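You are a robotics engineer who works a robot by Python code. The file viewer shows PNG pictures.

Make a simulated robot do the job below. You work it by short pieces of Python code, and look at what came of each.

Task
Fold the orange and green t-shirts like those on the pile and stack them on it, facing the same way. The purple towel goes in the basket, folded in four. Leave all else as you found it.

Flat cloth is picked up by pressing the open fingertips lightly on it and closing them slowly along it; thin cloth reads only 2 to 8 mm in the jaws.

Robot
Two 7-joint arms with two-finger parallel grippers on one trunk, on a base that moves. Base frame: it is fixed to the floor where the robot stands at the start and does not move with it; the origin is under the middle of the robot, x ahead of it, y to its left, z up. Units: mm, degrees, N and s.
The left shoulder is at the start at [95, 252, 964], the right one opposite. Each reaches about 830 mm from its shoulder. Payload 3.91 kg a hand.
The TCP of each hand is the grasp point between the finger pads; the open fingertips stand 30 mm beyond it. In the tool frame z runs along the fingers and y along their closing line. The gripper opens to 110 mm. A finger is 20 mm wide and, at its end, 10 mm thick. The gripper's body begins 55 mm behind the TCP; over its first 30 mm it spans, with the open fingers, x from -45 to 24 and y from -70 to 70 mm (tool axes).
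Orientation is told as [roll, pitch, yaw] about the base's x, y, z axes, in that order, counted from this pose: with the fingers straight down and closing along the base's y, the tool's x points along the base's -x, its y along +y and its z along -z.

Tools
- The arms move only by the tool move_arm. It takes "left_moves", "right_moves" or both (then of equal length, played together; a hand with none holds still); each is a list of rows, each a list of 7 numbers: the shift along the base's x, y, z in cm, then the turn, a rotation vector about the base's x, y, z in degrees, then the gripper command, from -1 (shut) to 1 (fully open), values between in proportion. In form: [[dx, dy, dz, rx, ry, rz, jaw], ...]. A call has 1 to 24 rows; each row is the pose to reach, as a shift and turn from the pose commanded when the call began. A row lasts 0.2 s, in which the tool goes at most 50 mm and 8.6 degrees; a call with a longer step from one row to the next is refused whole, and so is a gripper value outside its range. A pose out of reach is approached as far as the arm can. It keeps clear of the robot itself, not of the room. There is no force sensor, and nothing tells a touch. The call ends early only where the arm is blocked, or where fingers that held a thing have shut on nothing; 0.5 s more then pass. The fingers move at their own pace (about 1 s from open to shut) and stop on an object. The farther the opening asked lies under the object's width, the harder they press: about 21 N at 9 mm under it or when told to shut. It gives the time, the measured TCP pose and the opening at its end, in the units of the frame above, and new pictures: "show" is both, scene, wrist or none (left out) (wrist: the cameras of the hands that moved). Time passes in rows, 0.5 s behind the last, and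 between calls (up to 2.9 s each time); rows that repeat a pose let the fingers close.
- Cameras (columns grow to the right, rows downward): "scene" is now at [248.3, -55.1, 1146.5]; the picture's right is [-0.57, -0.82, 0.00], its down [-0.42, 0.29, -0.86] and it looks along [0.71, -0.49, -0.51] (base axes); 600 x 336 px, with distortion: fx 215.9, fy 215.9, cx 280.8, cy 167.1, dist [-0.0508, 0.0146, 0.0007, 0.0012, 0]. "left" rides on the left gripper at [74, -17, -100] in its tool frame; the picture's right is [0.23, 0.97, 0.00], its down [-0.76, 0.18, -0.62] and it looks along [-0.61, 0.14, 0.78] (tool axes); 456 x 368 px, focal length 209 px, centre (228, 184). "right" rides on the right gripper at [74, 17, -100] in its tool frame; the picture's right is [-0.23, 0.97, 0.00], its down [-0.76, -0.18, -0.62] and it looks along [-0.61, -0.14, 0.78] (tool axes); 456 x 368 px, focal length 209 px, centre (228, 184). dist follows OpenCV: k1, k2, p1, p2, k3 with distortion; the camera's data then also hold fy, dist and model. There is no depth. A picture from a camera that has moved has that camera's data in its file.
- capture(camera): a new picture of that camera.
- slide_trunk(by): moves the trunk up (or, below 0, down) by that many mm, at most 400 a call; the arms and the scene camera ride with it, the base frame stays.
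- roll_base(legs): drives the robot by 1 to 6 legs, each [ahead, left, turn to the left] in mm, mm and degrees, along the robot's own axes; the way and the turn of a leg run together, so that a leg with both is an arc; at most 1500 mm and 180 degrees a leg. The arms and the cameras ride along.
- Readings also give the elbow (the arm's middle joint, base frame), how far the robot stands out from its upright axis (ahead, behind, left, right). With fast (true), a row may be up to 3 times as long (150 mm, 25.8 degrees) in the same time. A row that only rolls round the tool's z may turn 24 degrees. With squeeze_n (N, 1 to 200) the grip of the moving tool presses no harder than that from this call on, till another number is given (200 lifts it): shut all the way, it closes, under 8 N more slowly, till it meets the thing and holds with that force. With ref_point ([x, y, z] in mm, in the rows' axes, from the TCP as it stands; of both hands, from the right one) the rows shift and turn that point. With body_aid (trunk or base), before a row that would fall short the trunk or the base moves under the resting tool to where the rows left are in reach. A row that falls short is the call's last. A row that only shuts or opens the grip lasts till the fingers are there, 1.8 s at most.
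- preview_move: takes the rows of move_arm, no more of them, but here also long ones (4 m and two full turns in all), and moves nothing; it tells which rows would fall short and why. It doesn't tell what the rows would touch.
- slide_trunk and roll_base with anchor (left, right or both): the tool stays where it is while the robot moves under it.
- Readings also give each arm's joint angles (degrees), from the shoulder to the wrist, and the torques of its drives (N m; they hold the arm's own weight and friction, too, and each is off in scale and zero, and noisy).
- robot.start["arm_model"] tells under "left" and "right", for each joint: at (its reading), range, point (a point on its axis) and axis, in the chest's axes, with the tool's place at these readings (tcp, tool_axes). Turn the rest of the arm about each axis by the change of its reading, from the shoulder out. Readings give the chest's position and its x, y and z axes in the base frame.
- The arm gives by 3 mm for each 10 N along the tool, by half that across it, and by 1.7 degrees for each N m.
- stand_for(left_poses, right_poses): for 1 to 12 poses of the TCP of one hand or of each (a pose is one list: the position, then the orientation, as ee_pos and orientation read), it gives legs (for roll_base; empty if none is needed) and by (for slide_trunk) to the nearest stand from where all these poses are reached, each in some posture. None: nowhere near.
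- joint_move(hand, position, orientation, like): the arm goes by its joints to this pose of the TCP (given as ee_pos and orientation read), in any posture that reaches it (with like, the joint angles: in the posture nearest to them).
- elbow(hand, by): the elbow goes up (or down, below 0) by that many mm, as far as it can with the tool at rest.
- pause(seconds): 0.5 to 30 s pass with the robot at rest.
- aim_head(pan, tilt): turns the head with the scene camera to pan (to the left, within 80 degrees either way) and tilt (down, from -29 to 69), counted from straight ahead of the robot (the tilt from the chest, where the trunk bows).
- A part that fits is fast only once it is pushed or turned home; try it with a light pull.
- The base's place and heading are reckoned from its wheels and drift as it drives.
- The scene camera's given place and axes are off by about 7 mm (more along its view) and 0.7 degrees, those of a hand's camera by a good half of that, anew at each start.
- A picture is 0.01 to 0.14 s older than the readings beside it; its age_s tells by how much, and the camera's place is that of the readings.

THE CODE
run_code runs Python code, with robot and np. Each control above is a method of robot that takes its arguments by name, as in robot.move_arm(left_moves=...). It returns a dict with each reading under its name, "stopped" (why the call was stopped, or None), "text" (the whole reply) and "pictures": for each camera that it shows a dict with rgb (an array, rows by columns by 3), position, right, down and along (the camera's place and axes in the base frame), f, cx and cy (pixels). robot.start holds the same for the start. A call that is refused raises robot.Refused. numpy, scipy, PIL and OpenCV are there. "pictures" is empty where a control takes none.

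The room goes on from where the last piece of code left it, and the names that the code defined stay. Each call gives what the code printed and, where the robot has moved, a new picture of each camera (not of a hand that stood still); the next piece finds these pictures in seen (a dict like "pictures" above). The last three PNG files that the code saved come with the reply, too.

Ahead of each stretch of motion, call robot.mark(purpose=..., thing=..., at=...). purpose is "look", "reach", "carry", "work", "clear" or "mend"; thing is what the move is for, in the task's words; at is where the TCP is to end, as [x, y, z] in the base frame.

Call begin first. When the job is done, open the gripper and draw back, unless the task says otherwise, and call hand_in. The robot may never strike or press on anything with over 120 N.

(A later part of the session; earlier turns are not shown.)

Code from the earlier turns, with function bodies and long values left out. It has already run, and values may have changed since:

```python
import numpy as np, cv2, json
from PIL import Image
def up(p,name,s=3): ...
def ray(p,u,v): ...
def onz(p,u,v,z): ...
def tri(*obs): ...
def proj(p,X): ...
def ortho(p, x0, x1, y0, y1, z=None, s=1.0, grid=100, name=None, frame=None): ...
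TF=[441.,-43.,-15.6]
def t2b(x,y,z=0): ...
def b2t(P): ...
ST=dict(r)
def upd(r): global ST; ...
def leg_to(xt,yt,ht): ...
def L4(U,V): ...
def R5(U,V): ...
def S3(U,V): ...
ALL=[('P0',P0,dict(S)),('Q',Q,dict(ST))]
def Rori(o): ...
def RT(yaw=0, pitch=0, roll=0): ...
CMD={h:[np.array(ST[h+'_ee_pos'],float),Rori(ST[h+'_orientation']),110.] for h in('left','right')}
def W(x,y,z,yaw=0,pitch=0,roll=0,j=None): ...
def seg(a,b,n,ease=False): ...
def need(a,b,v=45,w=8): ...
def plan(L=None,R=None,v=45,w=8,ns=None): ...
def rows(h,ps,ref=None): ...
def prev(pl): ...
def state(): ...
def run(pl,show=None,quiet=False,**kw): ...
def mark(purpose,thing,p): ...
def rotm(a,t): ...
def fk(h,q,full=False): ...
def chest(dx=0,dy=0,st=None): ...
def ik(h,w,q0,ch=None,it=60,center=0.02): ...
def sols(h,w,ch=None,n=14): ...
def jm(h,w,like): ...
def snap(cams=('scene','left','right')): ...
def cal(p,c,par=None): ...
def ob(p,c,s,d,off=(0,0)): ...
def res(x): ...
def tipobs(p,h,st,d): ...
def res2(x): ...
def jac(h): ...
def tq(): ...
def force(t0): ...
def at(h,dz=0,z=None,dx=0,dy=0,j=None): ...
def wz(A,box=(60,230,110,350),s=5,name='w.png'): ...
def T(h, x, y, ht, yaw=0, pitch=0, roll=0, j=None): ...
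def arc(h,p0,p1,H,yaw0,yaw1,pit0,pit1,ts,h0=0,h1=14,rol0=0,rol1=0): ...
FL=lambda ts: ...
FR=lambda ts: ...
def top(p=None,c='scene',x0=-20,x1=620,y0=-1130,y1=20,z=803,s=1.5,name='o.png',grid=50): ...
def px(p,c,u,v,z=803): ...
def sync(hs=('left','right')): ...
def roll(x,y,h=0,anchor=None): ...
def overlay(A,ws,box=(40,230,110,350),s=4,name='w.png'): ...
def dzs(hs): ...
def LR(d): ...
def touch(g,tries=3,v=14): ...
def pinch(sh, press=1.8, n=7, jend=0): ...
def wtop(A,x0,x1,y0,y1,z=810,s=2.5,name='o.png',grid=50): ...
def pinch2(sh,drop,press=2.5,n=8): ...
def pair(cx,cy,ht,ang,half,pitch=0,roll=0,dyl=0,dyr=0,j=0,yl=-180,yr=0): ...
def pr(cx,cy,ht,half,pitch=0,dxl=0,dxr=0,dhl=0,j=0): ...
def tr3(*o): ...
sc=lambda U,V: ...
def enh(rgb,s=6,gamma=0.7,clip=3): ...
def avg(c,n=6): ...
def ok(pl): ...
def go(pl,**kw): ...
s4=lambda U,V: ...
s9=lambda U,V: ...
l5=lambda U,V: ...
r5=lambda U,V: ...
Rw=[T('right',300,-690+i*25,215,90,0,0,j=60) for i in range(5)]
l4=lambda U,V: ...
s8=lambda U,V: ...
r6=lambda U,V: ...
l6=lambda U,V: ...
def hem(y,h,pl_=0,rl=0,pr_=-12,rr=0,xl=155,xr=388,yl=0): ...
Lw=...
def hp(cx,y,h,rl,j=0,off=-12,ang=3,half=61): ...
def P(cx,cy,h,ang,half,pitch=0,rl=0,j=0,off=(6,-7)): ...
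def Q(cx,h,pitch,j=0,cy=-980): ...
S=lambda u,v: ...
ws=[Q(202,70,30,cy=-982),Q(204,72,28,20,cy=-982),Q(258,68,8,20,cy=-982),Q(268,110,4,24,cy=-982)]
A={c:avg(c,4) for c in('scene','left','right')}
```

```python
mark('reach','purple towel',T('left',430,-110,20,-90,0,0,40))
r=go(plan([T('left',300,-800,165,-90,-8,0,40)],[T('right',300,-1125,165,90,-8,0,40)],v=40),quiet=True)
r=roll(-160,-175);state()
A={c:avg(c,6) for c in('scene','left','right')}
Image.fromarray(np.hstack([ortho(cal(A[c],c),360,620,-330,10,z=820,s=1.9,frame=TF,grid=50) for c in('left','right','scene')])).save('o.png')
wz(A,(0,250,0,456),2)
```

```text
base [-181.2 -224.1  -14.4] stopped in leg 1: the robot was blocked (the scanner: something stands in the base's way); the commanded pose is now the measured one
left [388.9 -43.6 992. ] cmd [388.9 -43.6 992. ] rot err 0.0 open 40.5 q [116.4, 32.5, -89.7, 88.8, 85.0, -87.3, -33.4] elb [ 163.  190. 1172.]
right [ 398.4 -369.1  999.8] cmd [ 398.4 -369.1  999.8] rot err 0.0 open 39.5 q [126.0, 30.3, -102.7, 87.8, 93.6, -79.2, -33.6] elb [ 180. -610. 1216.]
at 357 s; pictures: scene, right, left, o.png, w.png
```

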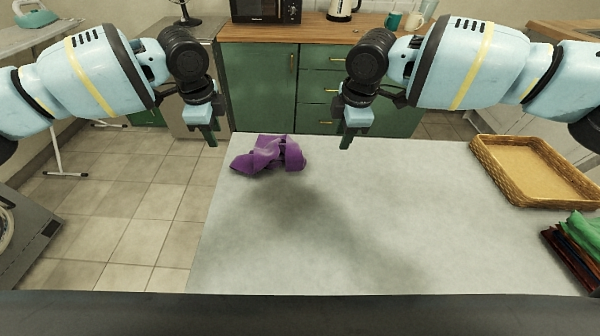

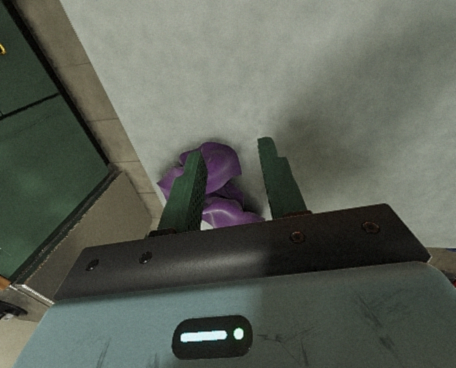

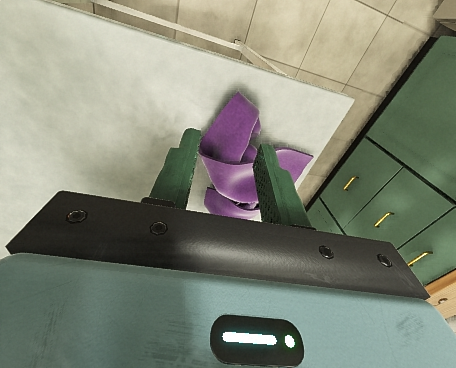

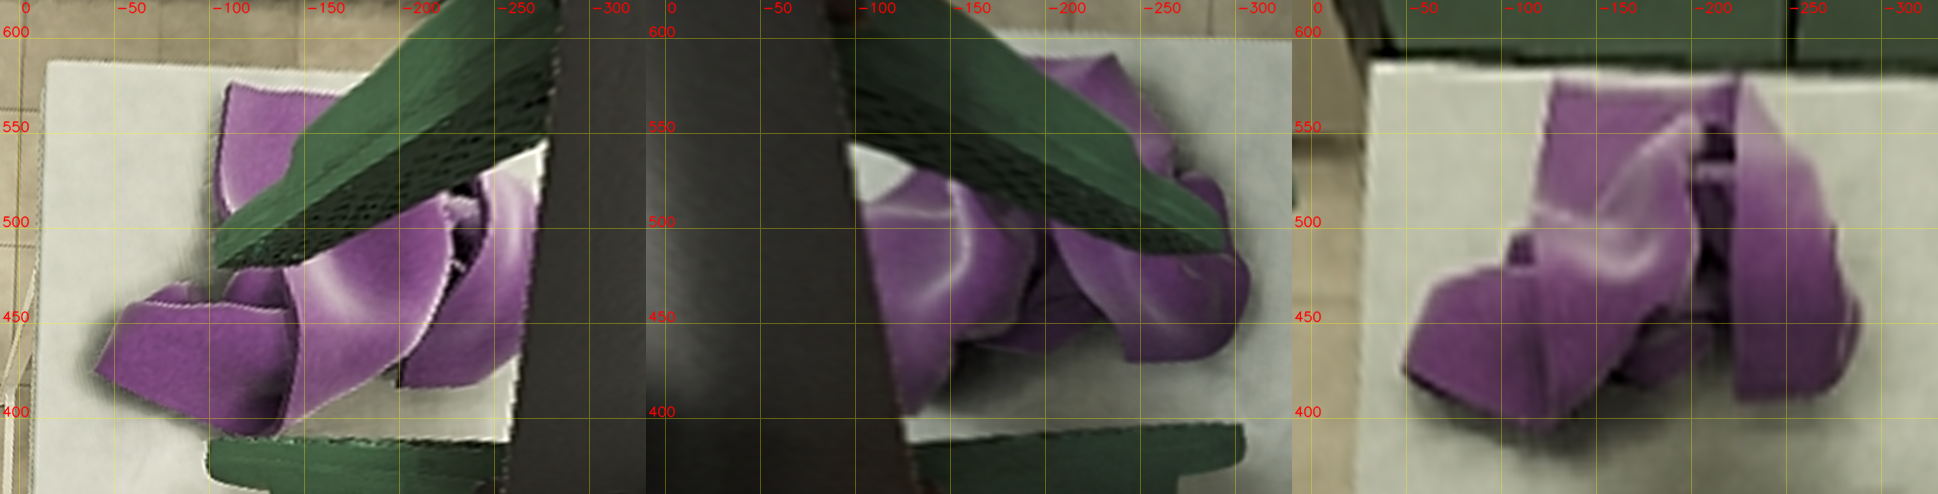

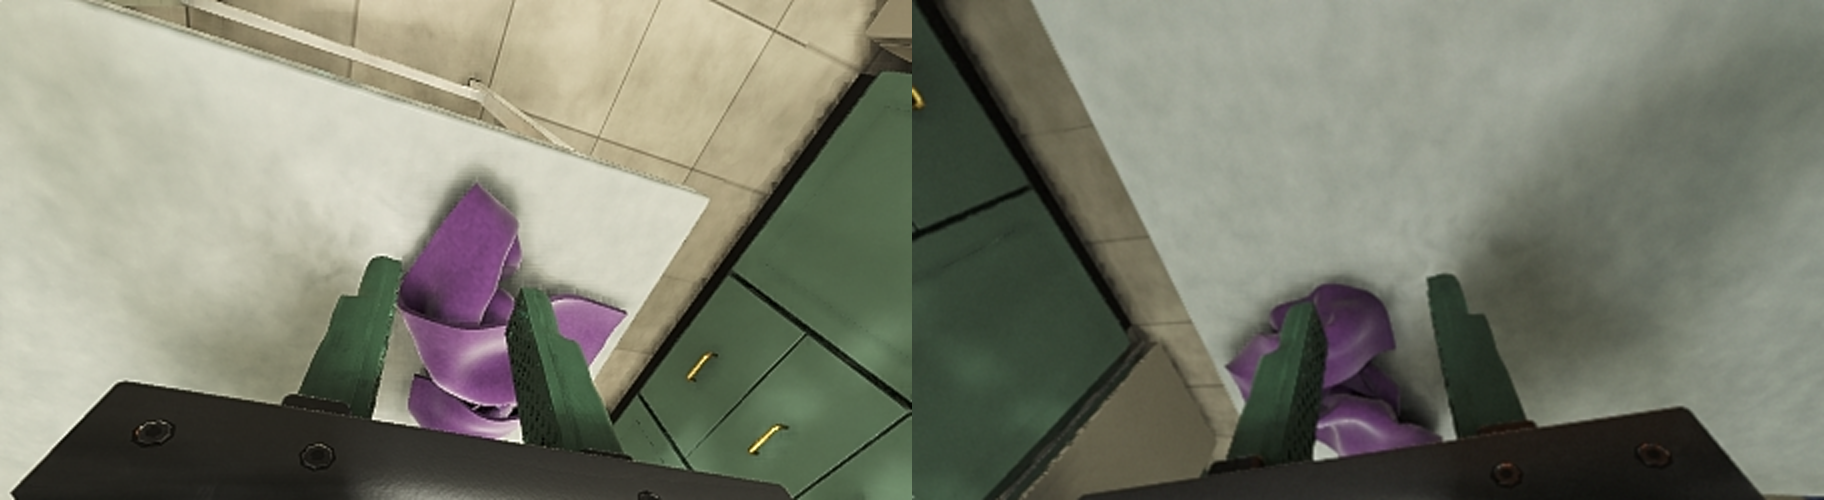

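```python
print(r['text'][:900])
A={c:avg(c,10) for c in('scene','left','right')}
Image.fromarray(enh(A['scene']['rgb'][122:187,220:320],14,clip=2)).save('s.png')
Image.fromarray(np.hstack([enh(A['left']['rgb'][80:230,185:325],6,clip=2),enh(A['right']['rgb'][100:250,140:280],6,clip=2)])).save('w.png')
print(len(ALL))
```

```text
t: 357.5
left_ee_pos: [803.8, -189.6, 992.0]
left_orientation: [7.8, 0.2, -104.1]
left_opening: 40.5
left_joint angles: [116.4, 32.5, -89.7, 88.8, 85.0, -87.3, -33.4]
left_joint torques: [19.76, 2.05, 8.22, -0.1, -0.15, -0.18, 0.17]
left_elbow: [648.9, 95.9, 1171.9]
right_ee_pos: [725.5, -505.6, 999.8]
right_orientation: [-8.1, 0.0, 76.0]
right_opening: 39.5
right_joint angles: [126.0, 30.3, -102.7, 87.8, 93.6, -79.2, -33.6]
right_joint torques: [20.42, -0.09, 8.63, -1.18, -0.14, 0.1, -0.01]
right_elbow: [450.0, -679.2, 1215.8]
trunk travel left (down, up): [-422.0, 92.0]
robot x, y, heading: [206.2, -210.1, -14.4]
stands out: [620.0, 280.0, 470.0, 470.0]
chest position: [243.2, -218.6, 1169.2]
chest axes: [[0.8823, -0.2262, -0.4127], [0.2483, 0.9687, 0.0], [0.3998, -0.1025, 0.9109]]
head pan, tilt: [-0.1, 49.9]
stopped in leg 1: the robot was blocked (the scanner: something stands in th
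49
at 357 s; pictures: s.png, w.png
```

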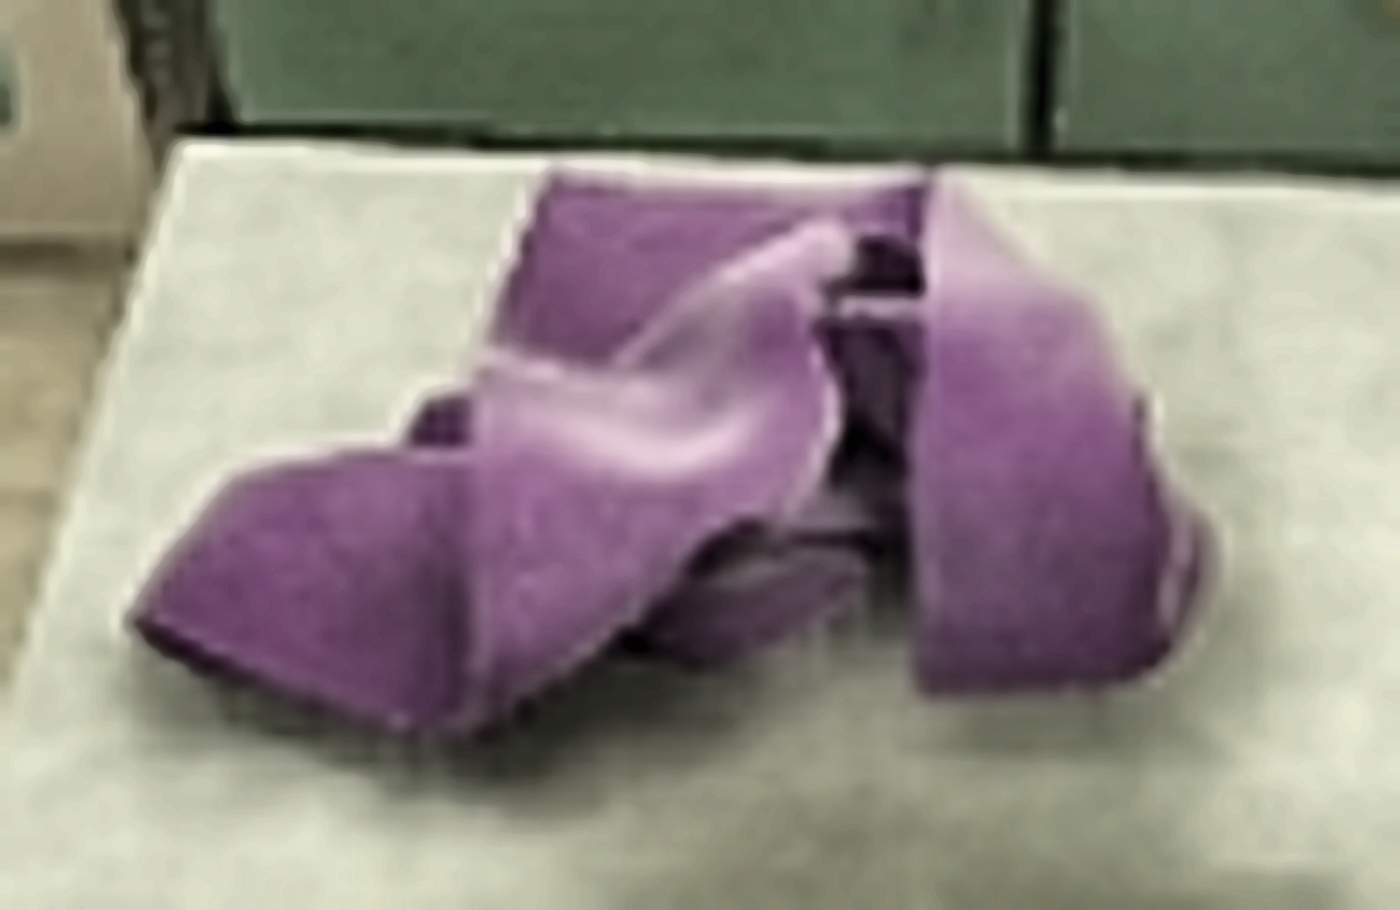

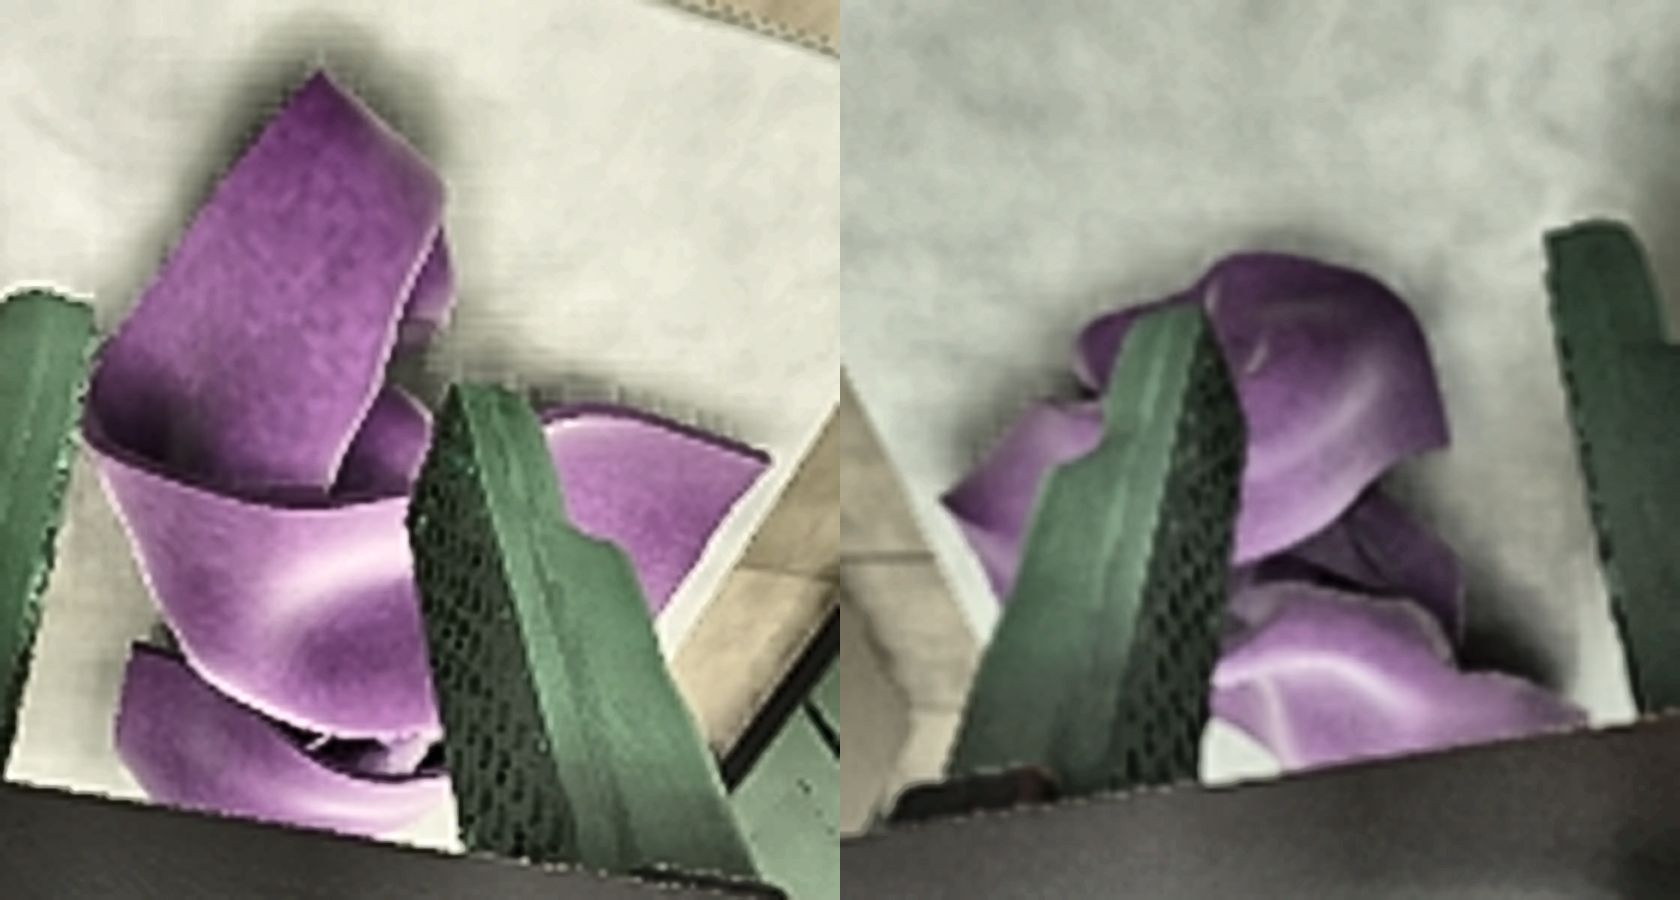

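```python
def purple(rgb):
    h=cv2.cvtColor(rgb,cv2.COLOR_RGB2HSV);return (h[...,0]>135)&(h[...,0]<165)&(h[...,1]>70)&(h[...,2]>35)
res=[]
for i,o,st in ALL:
    for c,p in o.items():
        res.append((int(purple(p['rgb']).sum()),i,c))
res.sort(reverse=True);print(res[:12])
ims=[]
for n,i,c in res[:6]:
    rgb=ALL[i][1][c]['rgb'];m=cv2.morphologyEx(purple(rgb).astype(np.uint8),cv2.MORPH_OPEN,np.ones((3,3)));ys,xs=np.nonzero(m)
    cy,cx=int(np.median(ys)),int(np.median(xs));R_=max(40,int(np.sqrt(n)*1.1))
    cr=rgb[max(0,cy-R_):cy+R_,max(0,cx-R_):cx+R_]
    ims.append(cv2.resize(enh(cr,4,clip=2),(600,600),interpolation=cv2.INTER_CUBIC))
Image.fromarray(np.vstack([np.hstack(ims[:3]),np.hstack(ims[3:])])).save('o.png')
S=lambda u,v:('scene',220+u/14-.5,122+v/14-.5);Lw=lambda u,v:('left',185+u/6-.5,80+v/6-.5);Rw=lambda u,v:('right',140+(u-840)/6-.5,100+v/6-.5)
print('C1',tr3(S(918,692),Lw(135,645),Rw(1447,443)))
print('C2',tr3(S(552,172),Lw(770,460)))
print('C3',tr3(S(455,735),Lw(85,432)))
print('C4',tr3(S(132,620),Lw(320,68)))
print('apex',tr3(S(935,168),Rw(942,497)))
```

```text
Traceback (most recent call last):
  File "code134", line 7, in <module>
    res.sort(reverse=True);print(res[:12])
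    ~~~~~~~~^^^^^^^^^^^^^^
TypeError: '<' not supported between instances of 'str' and 'int'
at 357 s; pictures: none, as the robot has not moved
```

```python
res=[]
for i,e in enumerate(ALL):
    for c,p in e[1].items():
        if p is not None: res.append((int(purple(p['rgb']).sum()),i,c))
res.sort(reverse=True);print(res[:12])
ims=[]
for n,i,c in res[:6]:
    rgb=ALL[i][1][c]['rgb'];m=cv2.morphologyEx(purple(rgb).astype(np.uint8),cv2.MORPH_OPEN,np.ones((3,3)));ys,xs=np.nonzero(m)
    cy,cx=int(np.median(ys)),int(np.median(xs));R_=max(40,int(np.sqrt(n)*1.1))
    cr=rgb[max(0,cy-R_):cy+R_,max(0,cx-R_):cx+R_]
    ims.append(cv2.resize(enh(cr,4,clip=2),(600,600),interpolation=cv2.INTER_CUBIC))
Image.fromarray(np.vstack([np.hstack(ims[:3]),np.hstack(ims[3:])])).save('o.png')
S=lambda u,v:('scene',220+u/14-.5,122+v/14-.5);Lw=lambda u,v:('left',185+u/6-.5,80+v/6-.5);Rw=lambda u,v:('right',140+(u-840)/6-.5,100+v/6-.5)
print('C1',tr3(S(918,692),Lw(135,645),Rw(1447,443)))
print('C2',tr3(S(552,172),Lw(770,460)))
print('C3',tr3(S(455,735),Lw(85,432)))
print('C4',tr3(S(132,620),Lw(320,68)))
print('apex',tr3(S(935,168),Rw(942,497)))
```

```text
[(13656, 43, 'right'), (11519, 45, 'right'), (8928, 46, 'right'), (8097, 47, 'right'), (7129, 29, 'left'), (7056, 34, 'left'), (6920, 44, 'right'), (5666, 32, 'right'), (5293, 33, 'left'), (4920, 32, 'left'), (4667, 35, 'left'), (4143, 30, 'right')]
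C1 (array([ 430.1, -223.9,  792.9]), [1.4, 7.4, 6.2])
C2 (array([ 597.4, -123.8,  798.5]), [3.3, 3.3])
C3 (array([ 389.3, -126.5,  829.4]), [1.4, 1.4])
C4 (array([429.7, -43.7, 811.7]), [3.4, 3.4])
apex (array([ 602. , -225.4,  803.7]), [1.2, 1.2])
at 357 s; pictures: o.png
```

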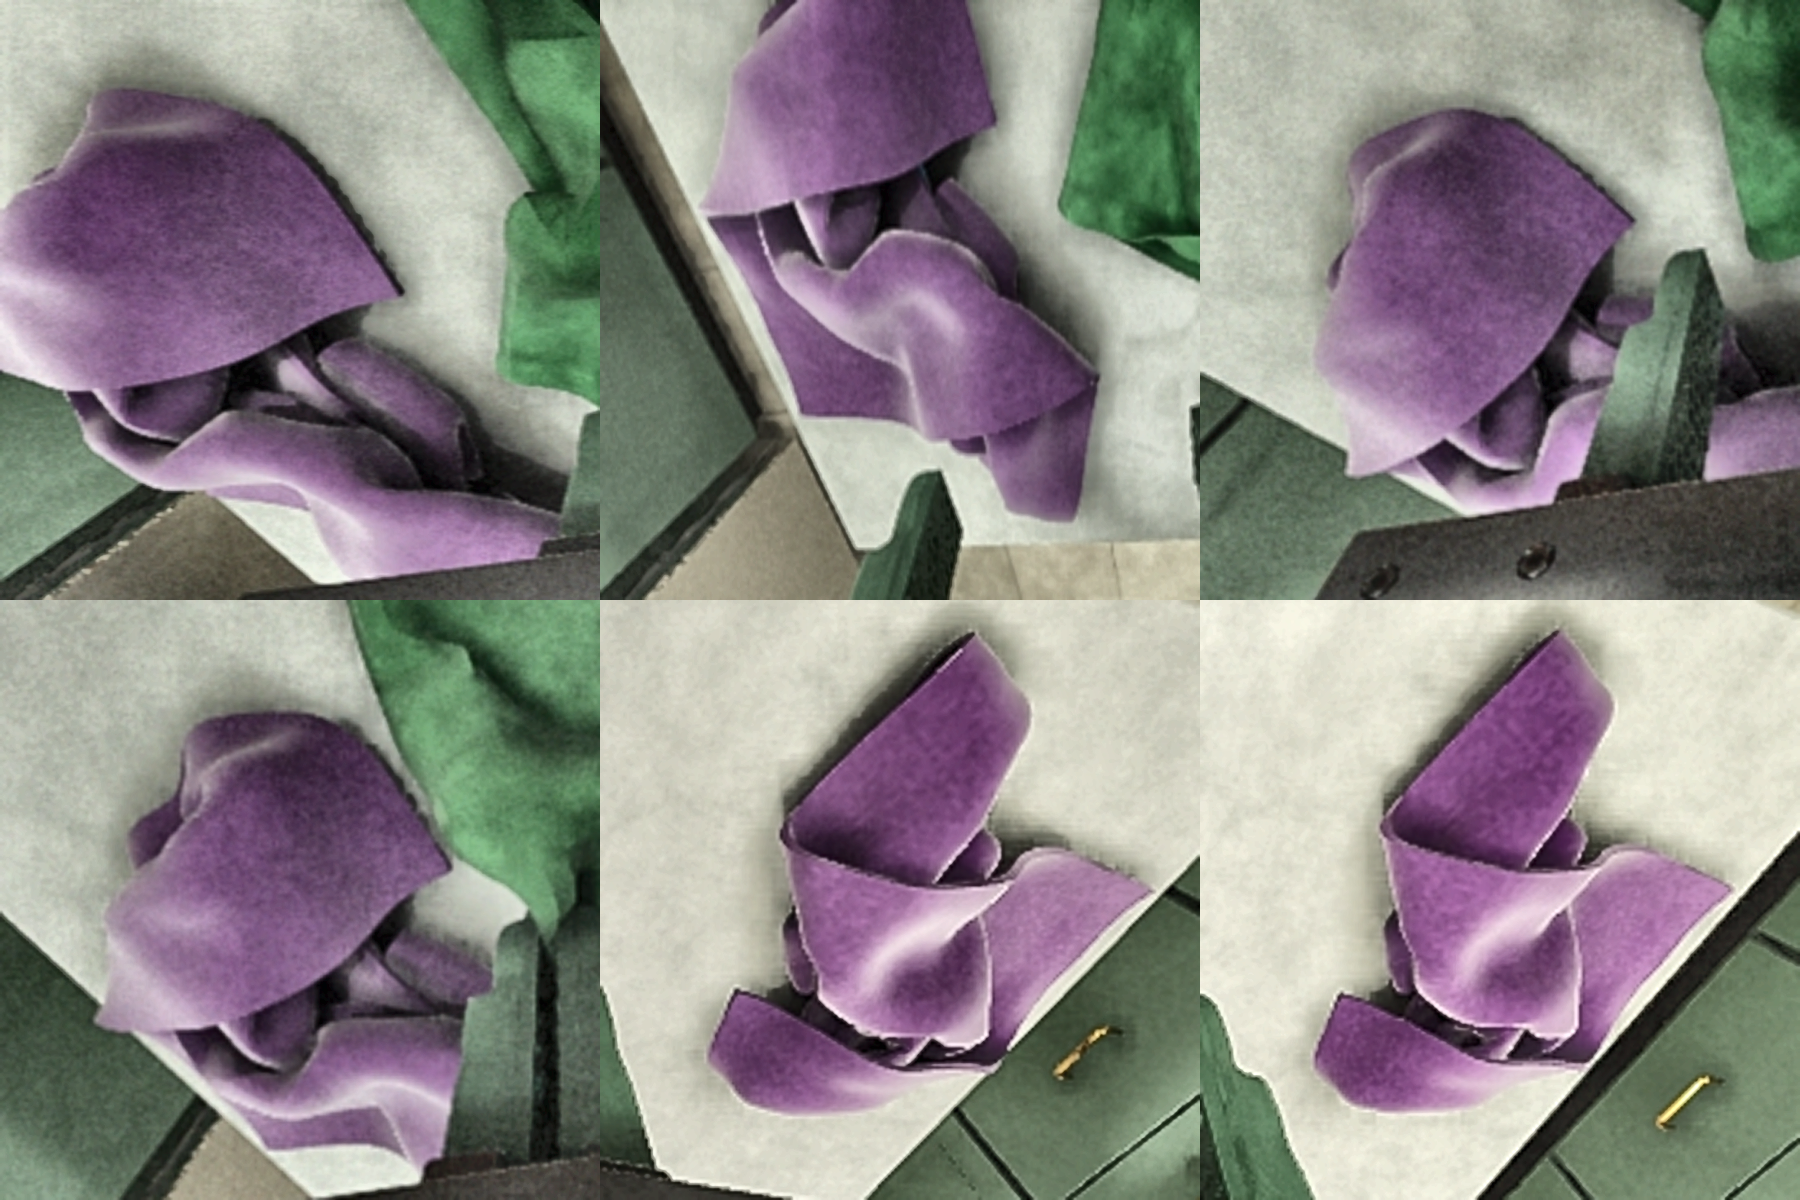

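```python
for p in (0,-10,-20,-30):
    w=T('left',578,-135,0,-90,p,0,34)
    print(p,ok(plan([w],None,v=45)))
def ori(r_): return [float(x) for x in r_.as_euler('xyz',degrees=True)]
print(ori(CMD['left'][1]),ST['left_orientation'])
wl=T('left',578,-135,0,-90,0,0,34);wr=T('right',440,-240,0,0,0,0,34)
q=robot.stand_for(left_poses=[[float(x) for x in wl[0]]+ori(wl[1])],right_poses=[[float(x) for x in wr[0]]+ori(wr[1])]);print(q['text'])
```

```text
left hand would fall short: row 4, 5, 6 (row 4: the arm is stretched; short by 15.0 mm and 0.0 degrees; no clear posture reaches the last pose from here; it does with the base 100.0 mm ahead and 0.0 to the left and the trunk moved by -300.0; with body_aid the robot looks for a place from which the rows are in reach)
0 False
left hand would fall short: row 5, 6 (row 5: the arm is stretched; short by 32.0 mm and 0.0 degrees; no clear posture reaches the last pose from here; it does with the base 100.0 mm ahead and 0.0 to the left and the trunk moved by -150.0; with body_aid the robot looks for a place from which the rows are in reach)
-10 False
left hand would fall short: row 6 (row 6: the arm is stretched; short by 39.0 mm and 2.0 degrees; the last pose is in reach with the trunk moved by -100.0 mm; with body_aid the robot looks for a place from which the rows are in reach)
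-20 False
-30 True
[7.800000000000011, 0.2000000000000003, -104.1] [7.8, 0.2, -104.1]
legs: [[525.0, 375.0, 0.0], [0.0, 0.0, -30.0]]
by: 0.0
at 357 s; pictures: scene
```

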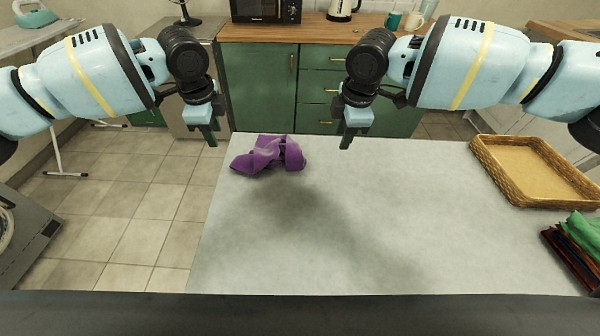

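```python
print('C2',px(A['left'],'left',185+770/6-.5,80+460/6-.5,800),'edge',px(A['left'],'left',185+620/6-.5,80+408/6-.5,800),'table corner',px(A['left'],'left',709/2,200/2,797))
print('C1 R',px(A['right'],'right',140+(1447-840)/6-.5,100+443/6-.5,808),'L',px(A['left'],'left',185+135/6-.5,80+645/6-.5,802))
for yaw in(-180,0):
  for p in (-26,-30,-35):
    ws=[T('left',520,-100,90,-135 if yaw<0 else -45,p,0,34),T('left',575,-125,40,yaw,p,0,34),T('left',582,-125,4,yaw,p,0,34)]
    print(yaw,p,ok(plan(ws,None,v=45)))
```

```text
C2 [ 592.1 -120.8  800. ] edge [ 538.3 -112.5  800. ] table corner [608.5 -19.6 797. ]
C1 R [ 433.1 -234.9  808. ] L [ 420.6 -214.6  802. ]
left hand would fall short: row 14 (row 14: the arm is stretched; short by 31.0 mm and 0.0 degrees; the last pose is in reach with the trunk moved by -50.0 mm; with body_aid the robot looks for a place from which the rows are in reach)
-180 -26 False
-180 -30 True
-180 -35 True
left hand would fall short: row 13 (row 13: the arm is stretched; short by 31.0 mm and 0.0 degrees; the last pose is in reach with the trunk moved by -50.0 mm; with body_aid the robot looks for a place from which the rows are in reach)
0 -26 False
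0 -30 True
0 -35 True
at 357 s; pictures: scene
```

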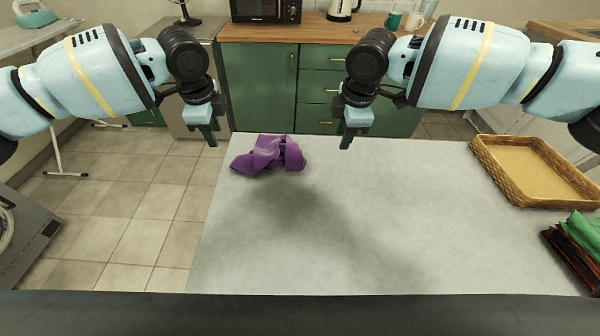

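```python
wl=[T('left',490,-95,110,-140,-22,0,34),T('left',566,-126,42,-176,-32,0,34)]
wr=[T('right',420,-300,110,90,-4,8,32),T('right',436,-250,55,90,0,12,32)]
gL=T('left',580,-130,3,-176,-32,0,34);gR=T('right',440,-245,2,90,0,12,32)
pl=plan(wl+[gL],wr+[gR],v=40);print(ok(pl))
mark('reach','purple towel',gL)
r=go(plan(wl,wr,v=40))
A={c:avg(c,5) for c in('scene','left','right')}
overlay({h:A[h] for h in('left','right')},dict(left=gL,right=gR),box=(20,230,110,350))
```

```text
True
left [ 549.5 -126.4  864.8] cmd [ 550.1 -126.   864.9] rot err 0.3 open 34.5 q [105.3, 5.3, -100.4, 45.0, 66.1, -52.4, -125.4] elb [ 198.   38. 1101.]
right [ 435.5 -255.8  889.1] cmd [ 436.  -256.2  889.3] rot err 0.2 open 33.5 q [109.9, 10.9, -98.5, 57.6, 99.7, -70.9, -43.8] elb [ 211. -501. 1129.]
at 360 s; pictures: scene, right, left, w.png
```

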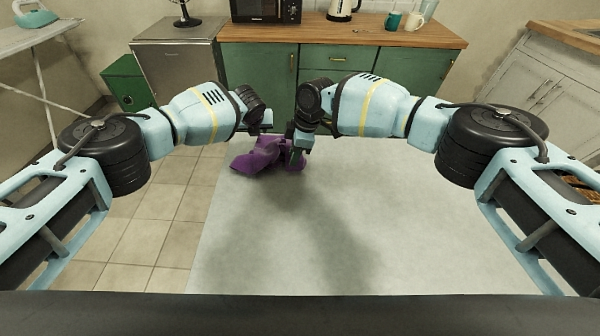

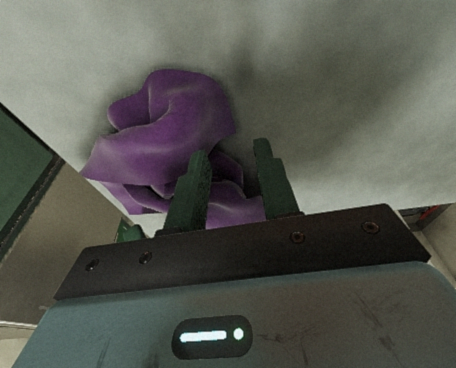

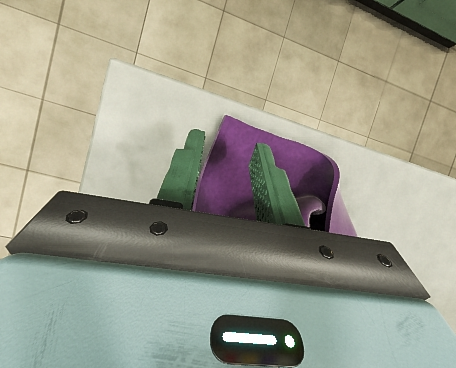

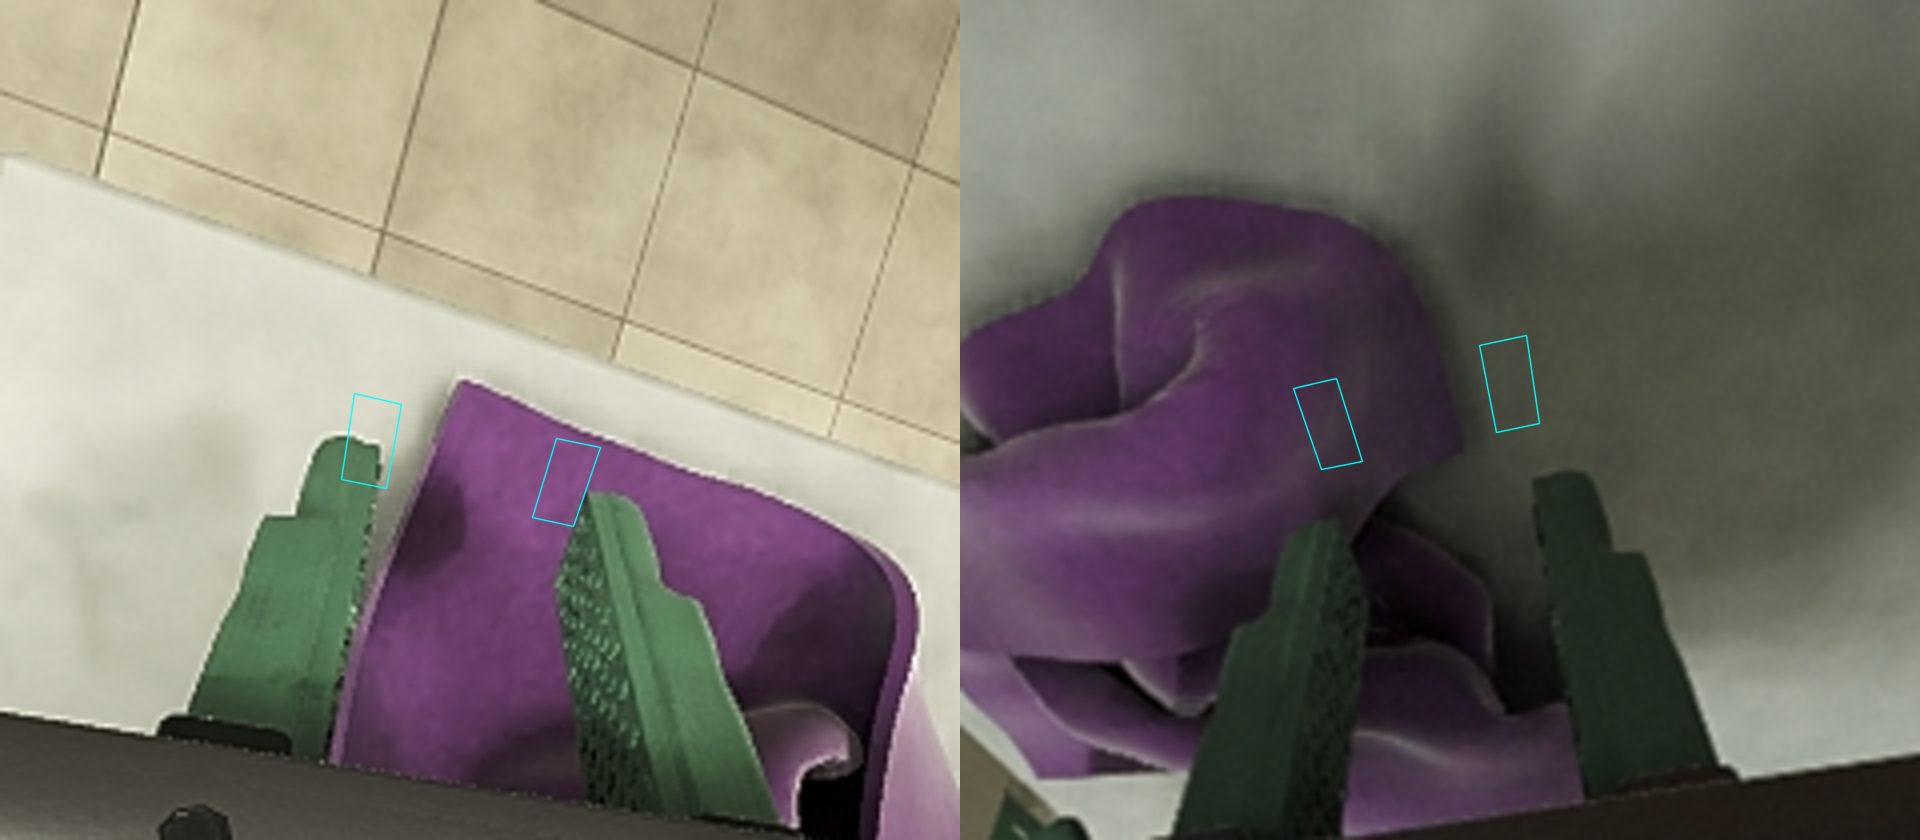

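```python
for z in(802,808,815):print(z,px(A['right'],'right',235.75-.5,132.5-.5,z),px(A['right'],'right',110+(1420-960)/4-.5,20+300/4-.5,z),px(A['right'],'right',110+(1392-960)/4-.5,20+488/4-.5,z))
print(px(A['left'],'left',110+462/4-.5,20+380/4-.5,801),px(A['left'],'left',110+400/4-.5,20+520/4-.5,801),px(A['left'],'left',110+600/4-.5,20+436/4-.5,801))
Image.fromarray(enh(A['right']['rgb'][50:220,130:290],6,clip=2)).save('w.png')
Image.fromarray(enh(A['scene']['rgb'][122:187,220:320],14,clip=2)).save('s.png')
```

```text
802 [ 433.2 -227.7  802. ] [ 434.6 -266.7  802. ] [ 452.9 -220.9  802. ]
808 [ 432.7 -232.1  808. ] [ 434.  -269.7  808. ] [ 451.7 -225.5  808. ]
815 [ 432.1 -237.2  815. ] [ 433.4 -273.2  815. ] [ 450.3 -230.9  815. ]
[ 596.9 -123.5  801. ] [ 564.4 -117.6  801. ] [ 593.8 -156.5  801. ]
at 360 s; pictures: w.png, s.png
```

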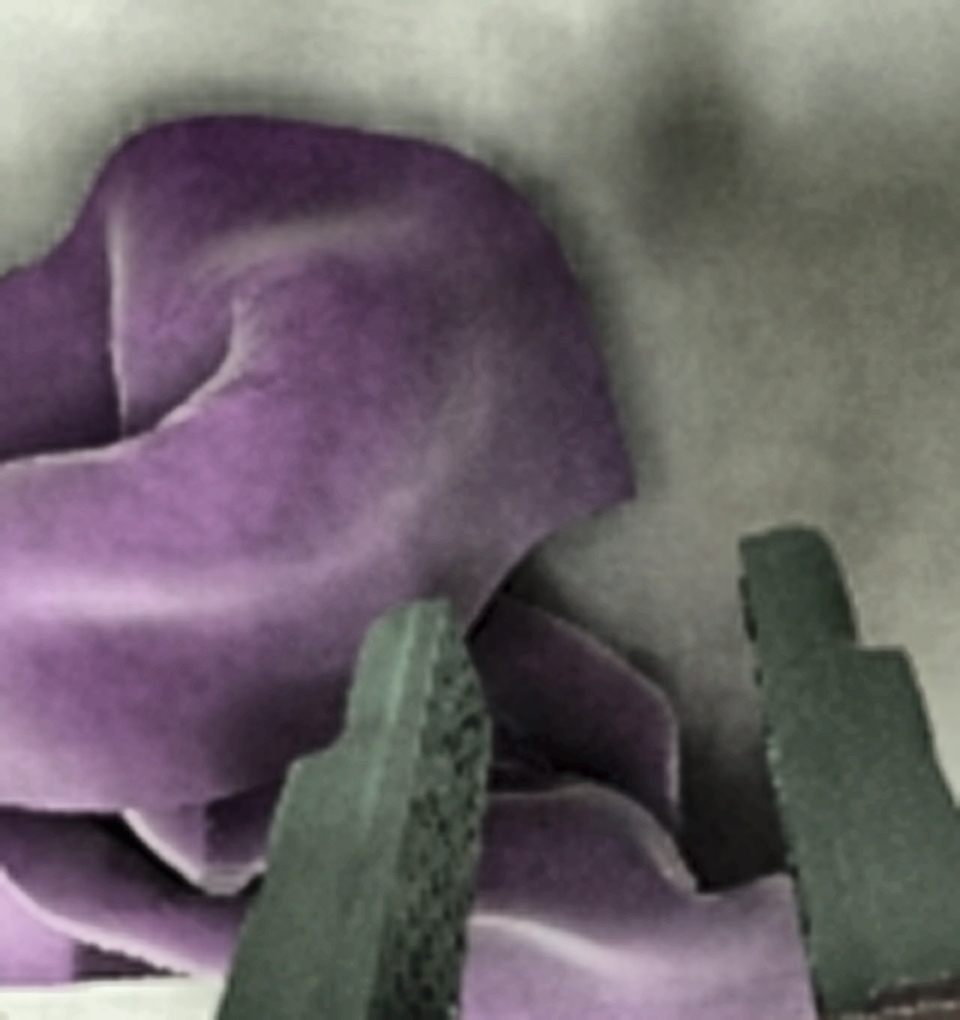

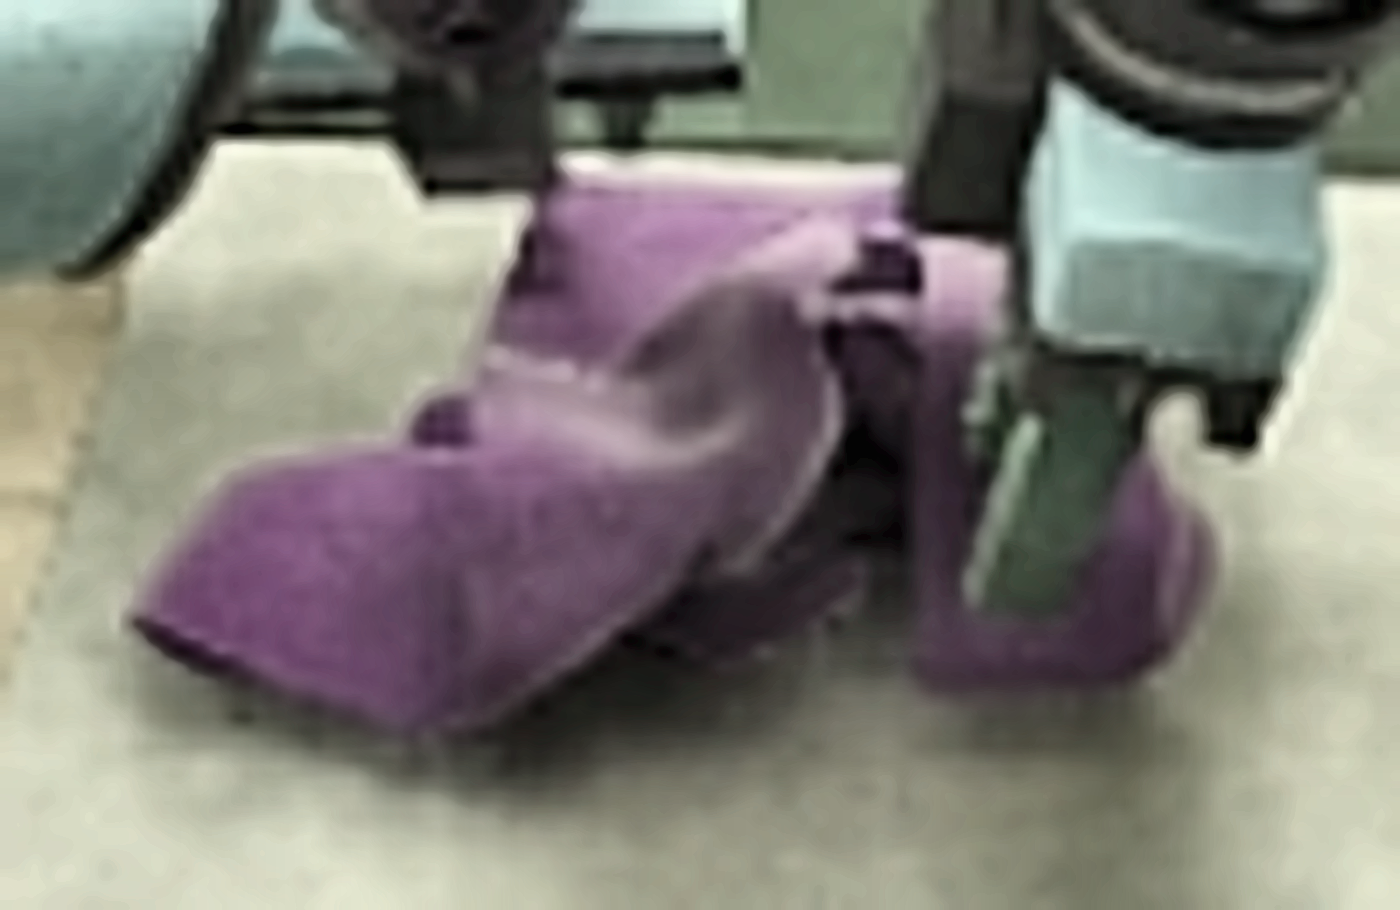

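```python
gL=T('left',582,-132,5,-180,-32,-4,32);gR=T('right',441,-246,2,90,-3,10,27)
pl=plan([gL],[gR],v=14);print(ok(pl))
touch(dict(left=gL,right=gR))
A={c:avg(c,4) for c in('left','right')}
wz(A,(40,230,110,350),4);state()
```

```text
True
dz {'left': np.float64(0.6), 'right': np.float64(1.1)} {'left': 828.5, 'right': 837.6}
dz {'left': np.float64(0.0), 'right': np.float64(1.1)} {'left': 825.4, 'right': 837.6}
dz {'left': np.float64(1.5), 'right': np.float64(1.2)} {'left': 824.4, 'right': 837.7}
left [ 566.1 -131.4  824.4] cmd [ 566.1 -130.2  822.9] rot err 0.0 open 31.5 q [99.0, -3.8, -95.2, 22.8, 72.5, -44.6, -144.3] elb [ 188.  -15. 1070.]
right [ 439.5 -251.2  837.7] cmd [ 439.4 -251.2  836.5] rot err 0.1 open 26.0 q [106.1, 8.1, -102.0, 54.3, 95.9, -65.0, -43.4] elb [ 210. -484. 1106.]
at 364 s; pictures: scene, right, left, w.png
```

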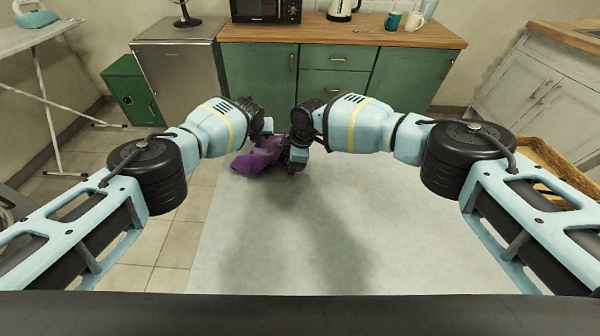

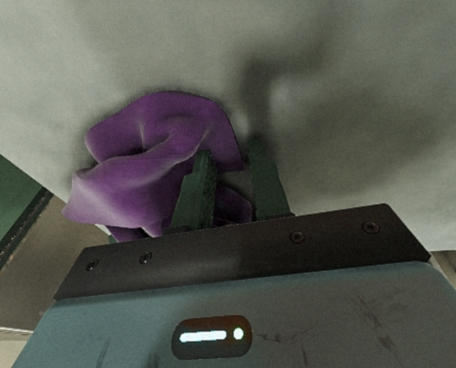

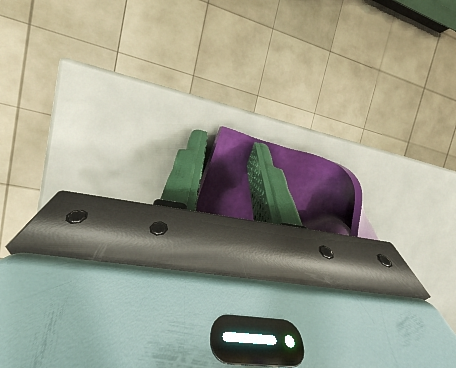

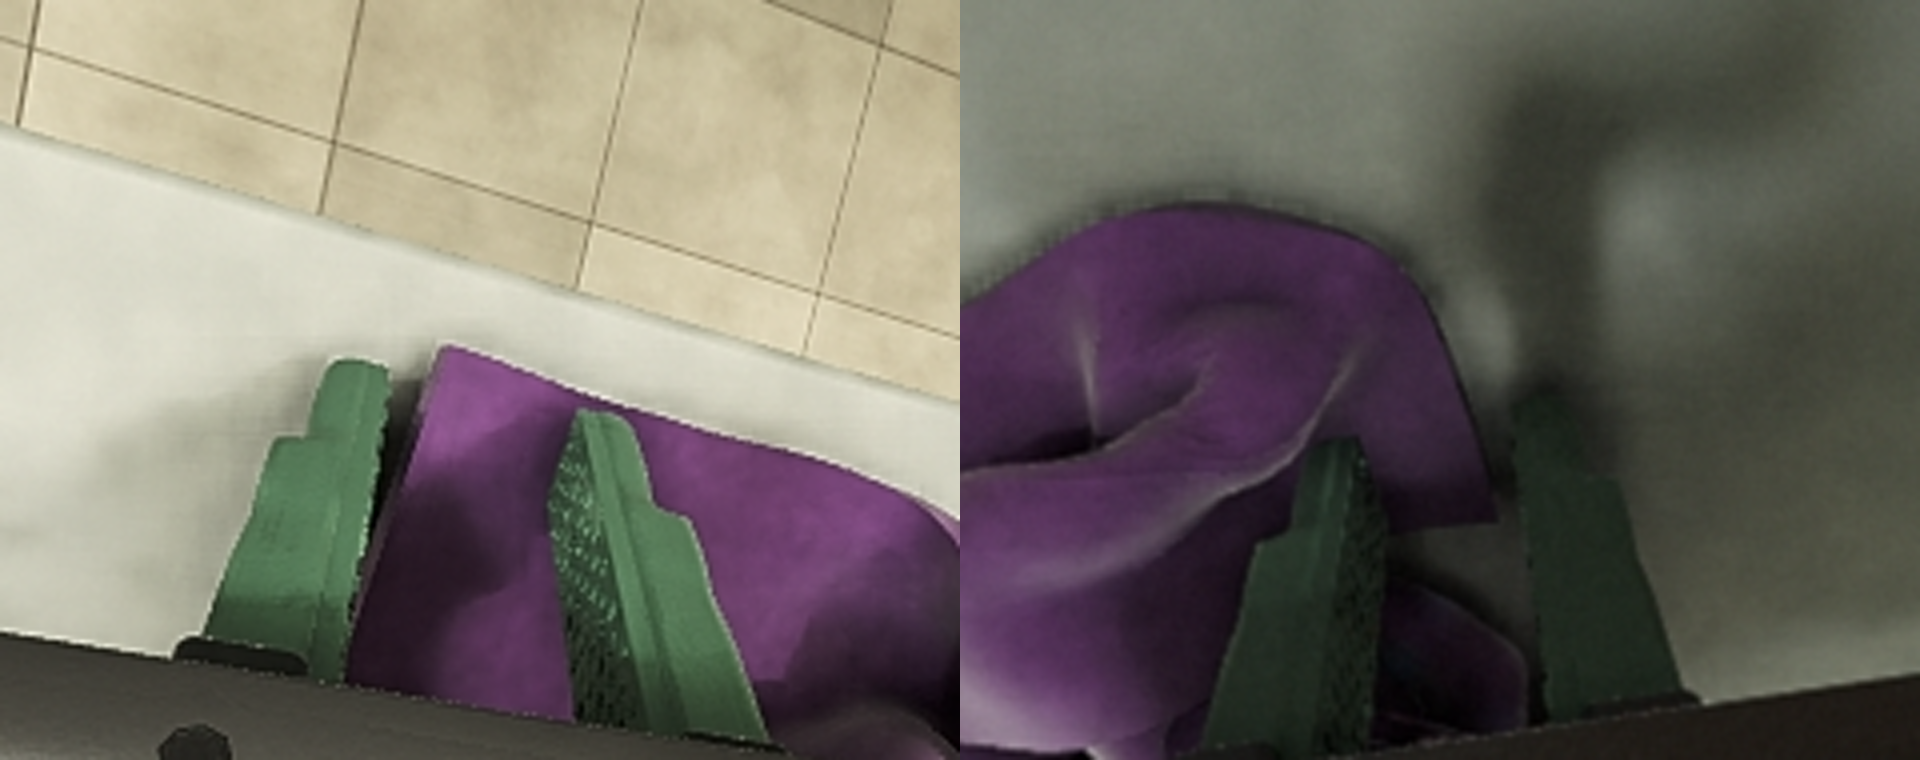

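```python
r=pinch({'left':(0,-10),'right':(6,0)},press=2.2)
if min(ST['left_opening'],ST['right_opening'])>1.5:
    mark('carry','purple towel',T('left',400,-100,430,-180,-50,0,0))
    r=go(plan([T('left',572,-141,35,-180,-33,-2,0)],[T('right',450,-256,35,90,-3,10,0)],v=14))
A={c:avg(c,4) for c in('left','right','scene')}
wz(A,(40,230,110,350),4)
Image.fromarray(enh(A['scene']['rgb'][102:187,210:340],10,clip=2)).save('s.png')
```

```text
left [ 565.8 -140.   824.9] cmd [ 566.1 -140.2  822.2] rot err 0.6 open 7.8 q [98.7, -5.8, -94.7, 20.3, 72.4, -44.1, -144.9] elb [ 186.  -27. 1069.]
right [ 444.4 -250.7  838. ] cmd [ 445.4 -251.2  835.5] rot err 0.1 open 3.5 q [105.8, 7.1, -101.5, 51.7, 96.2, -65.5, -44.9] elb [ 210. -479. 1104.]
left [ 555.5 -140.6  857.2] cmd [ 555.7 -140.1  857.6] rot err 0.4 open 2.8 q [104.4, 2.2, -101.9, 39.8, 69.2, -48.5, -130.3] elb [ 197.   20. 1097.]
right [ 448.9 -261.2  870.2] cmd [ 448.4 -261.2  869.5] rot err 0.2 open 3.5 q [108.4, 9.6, -100.0, 54.7, 96.7, -68.3, -44.5] elb [ 212. -493. 1122.]
at 366 s; pictures: scene, right, left, w.png, s.png
```

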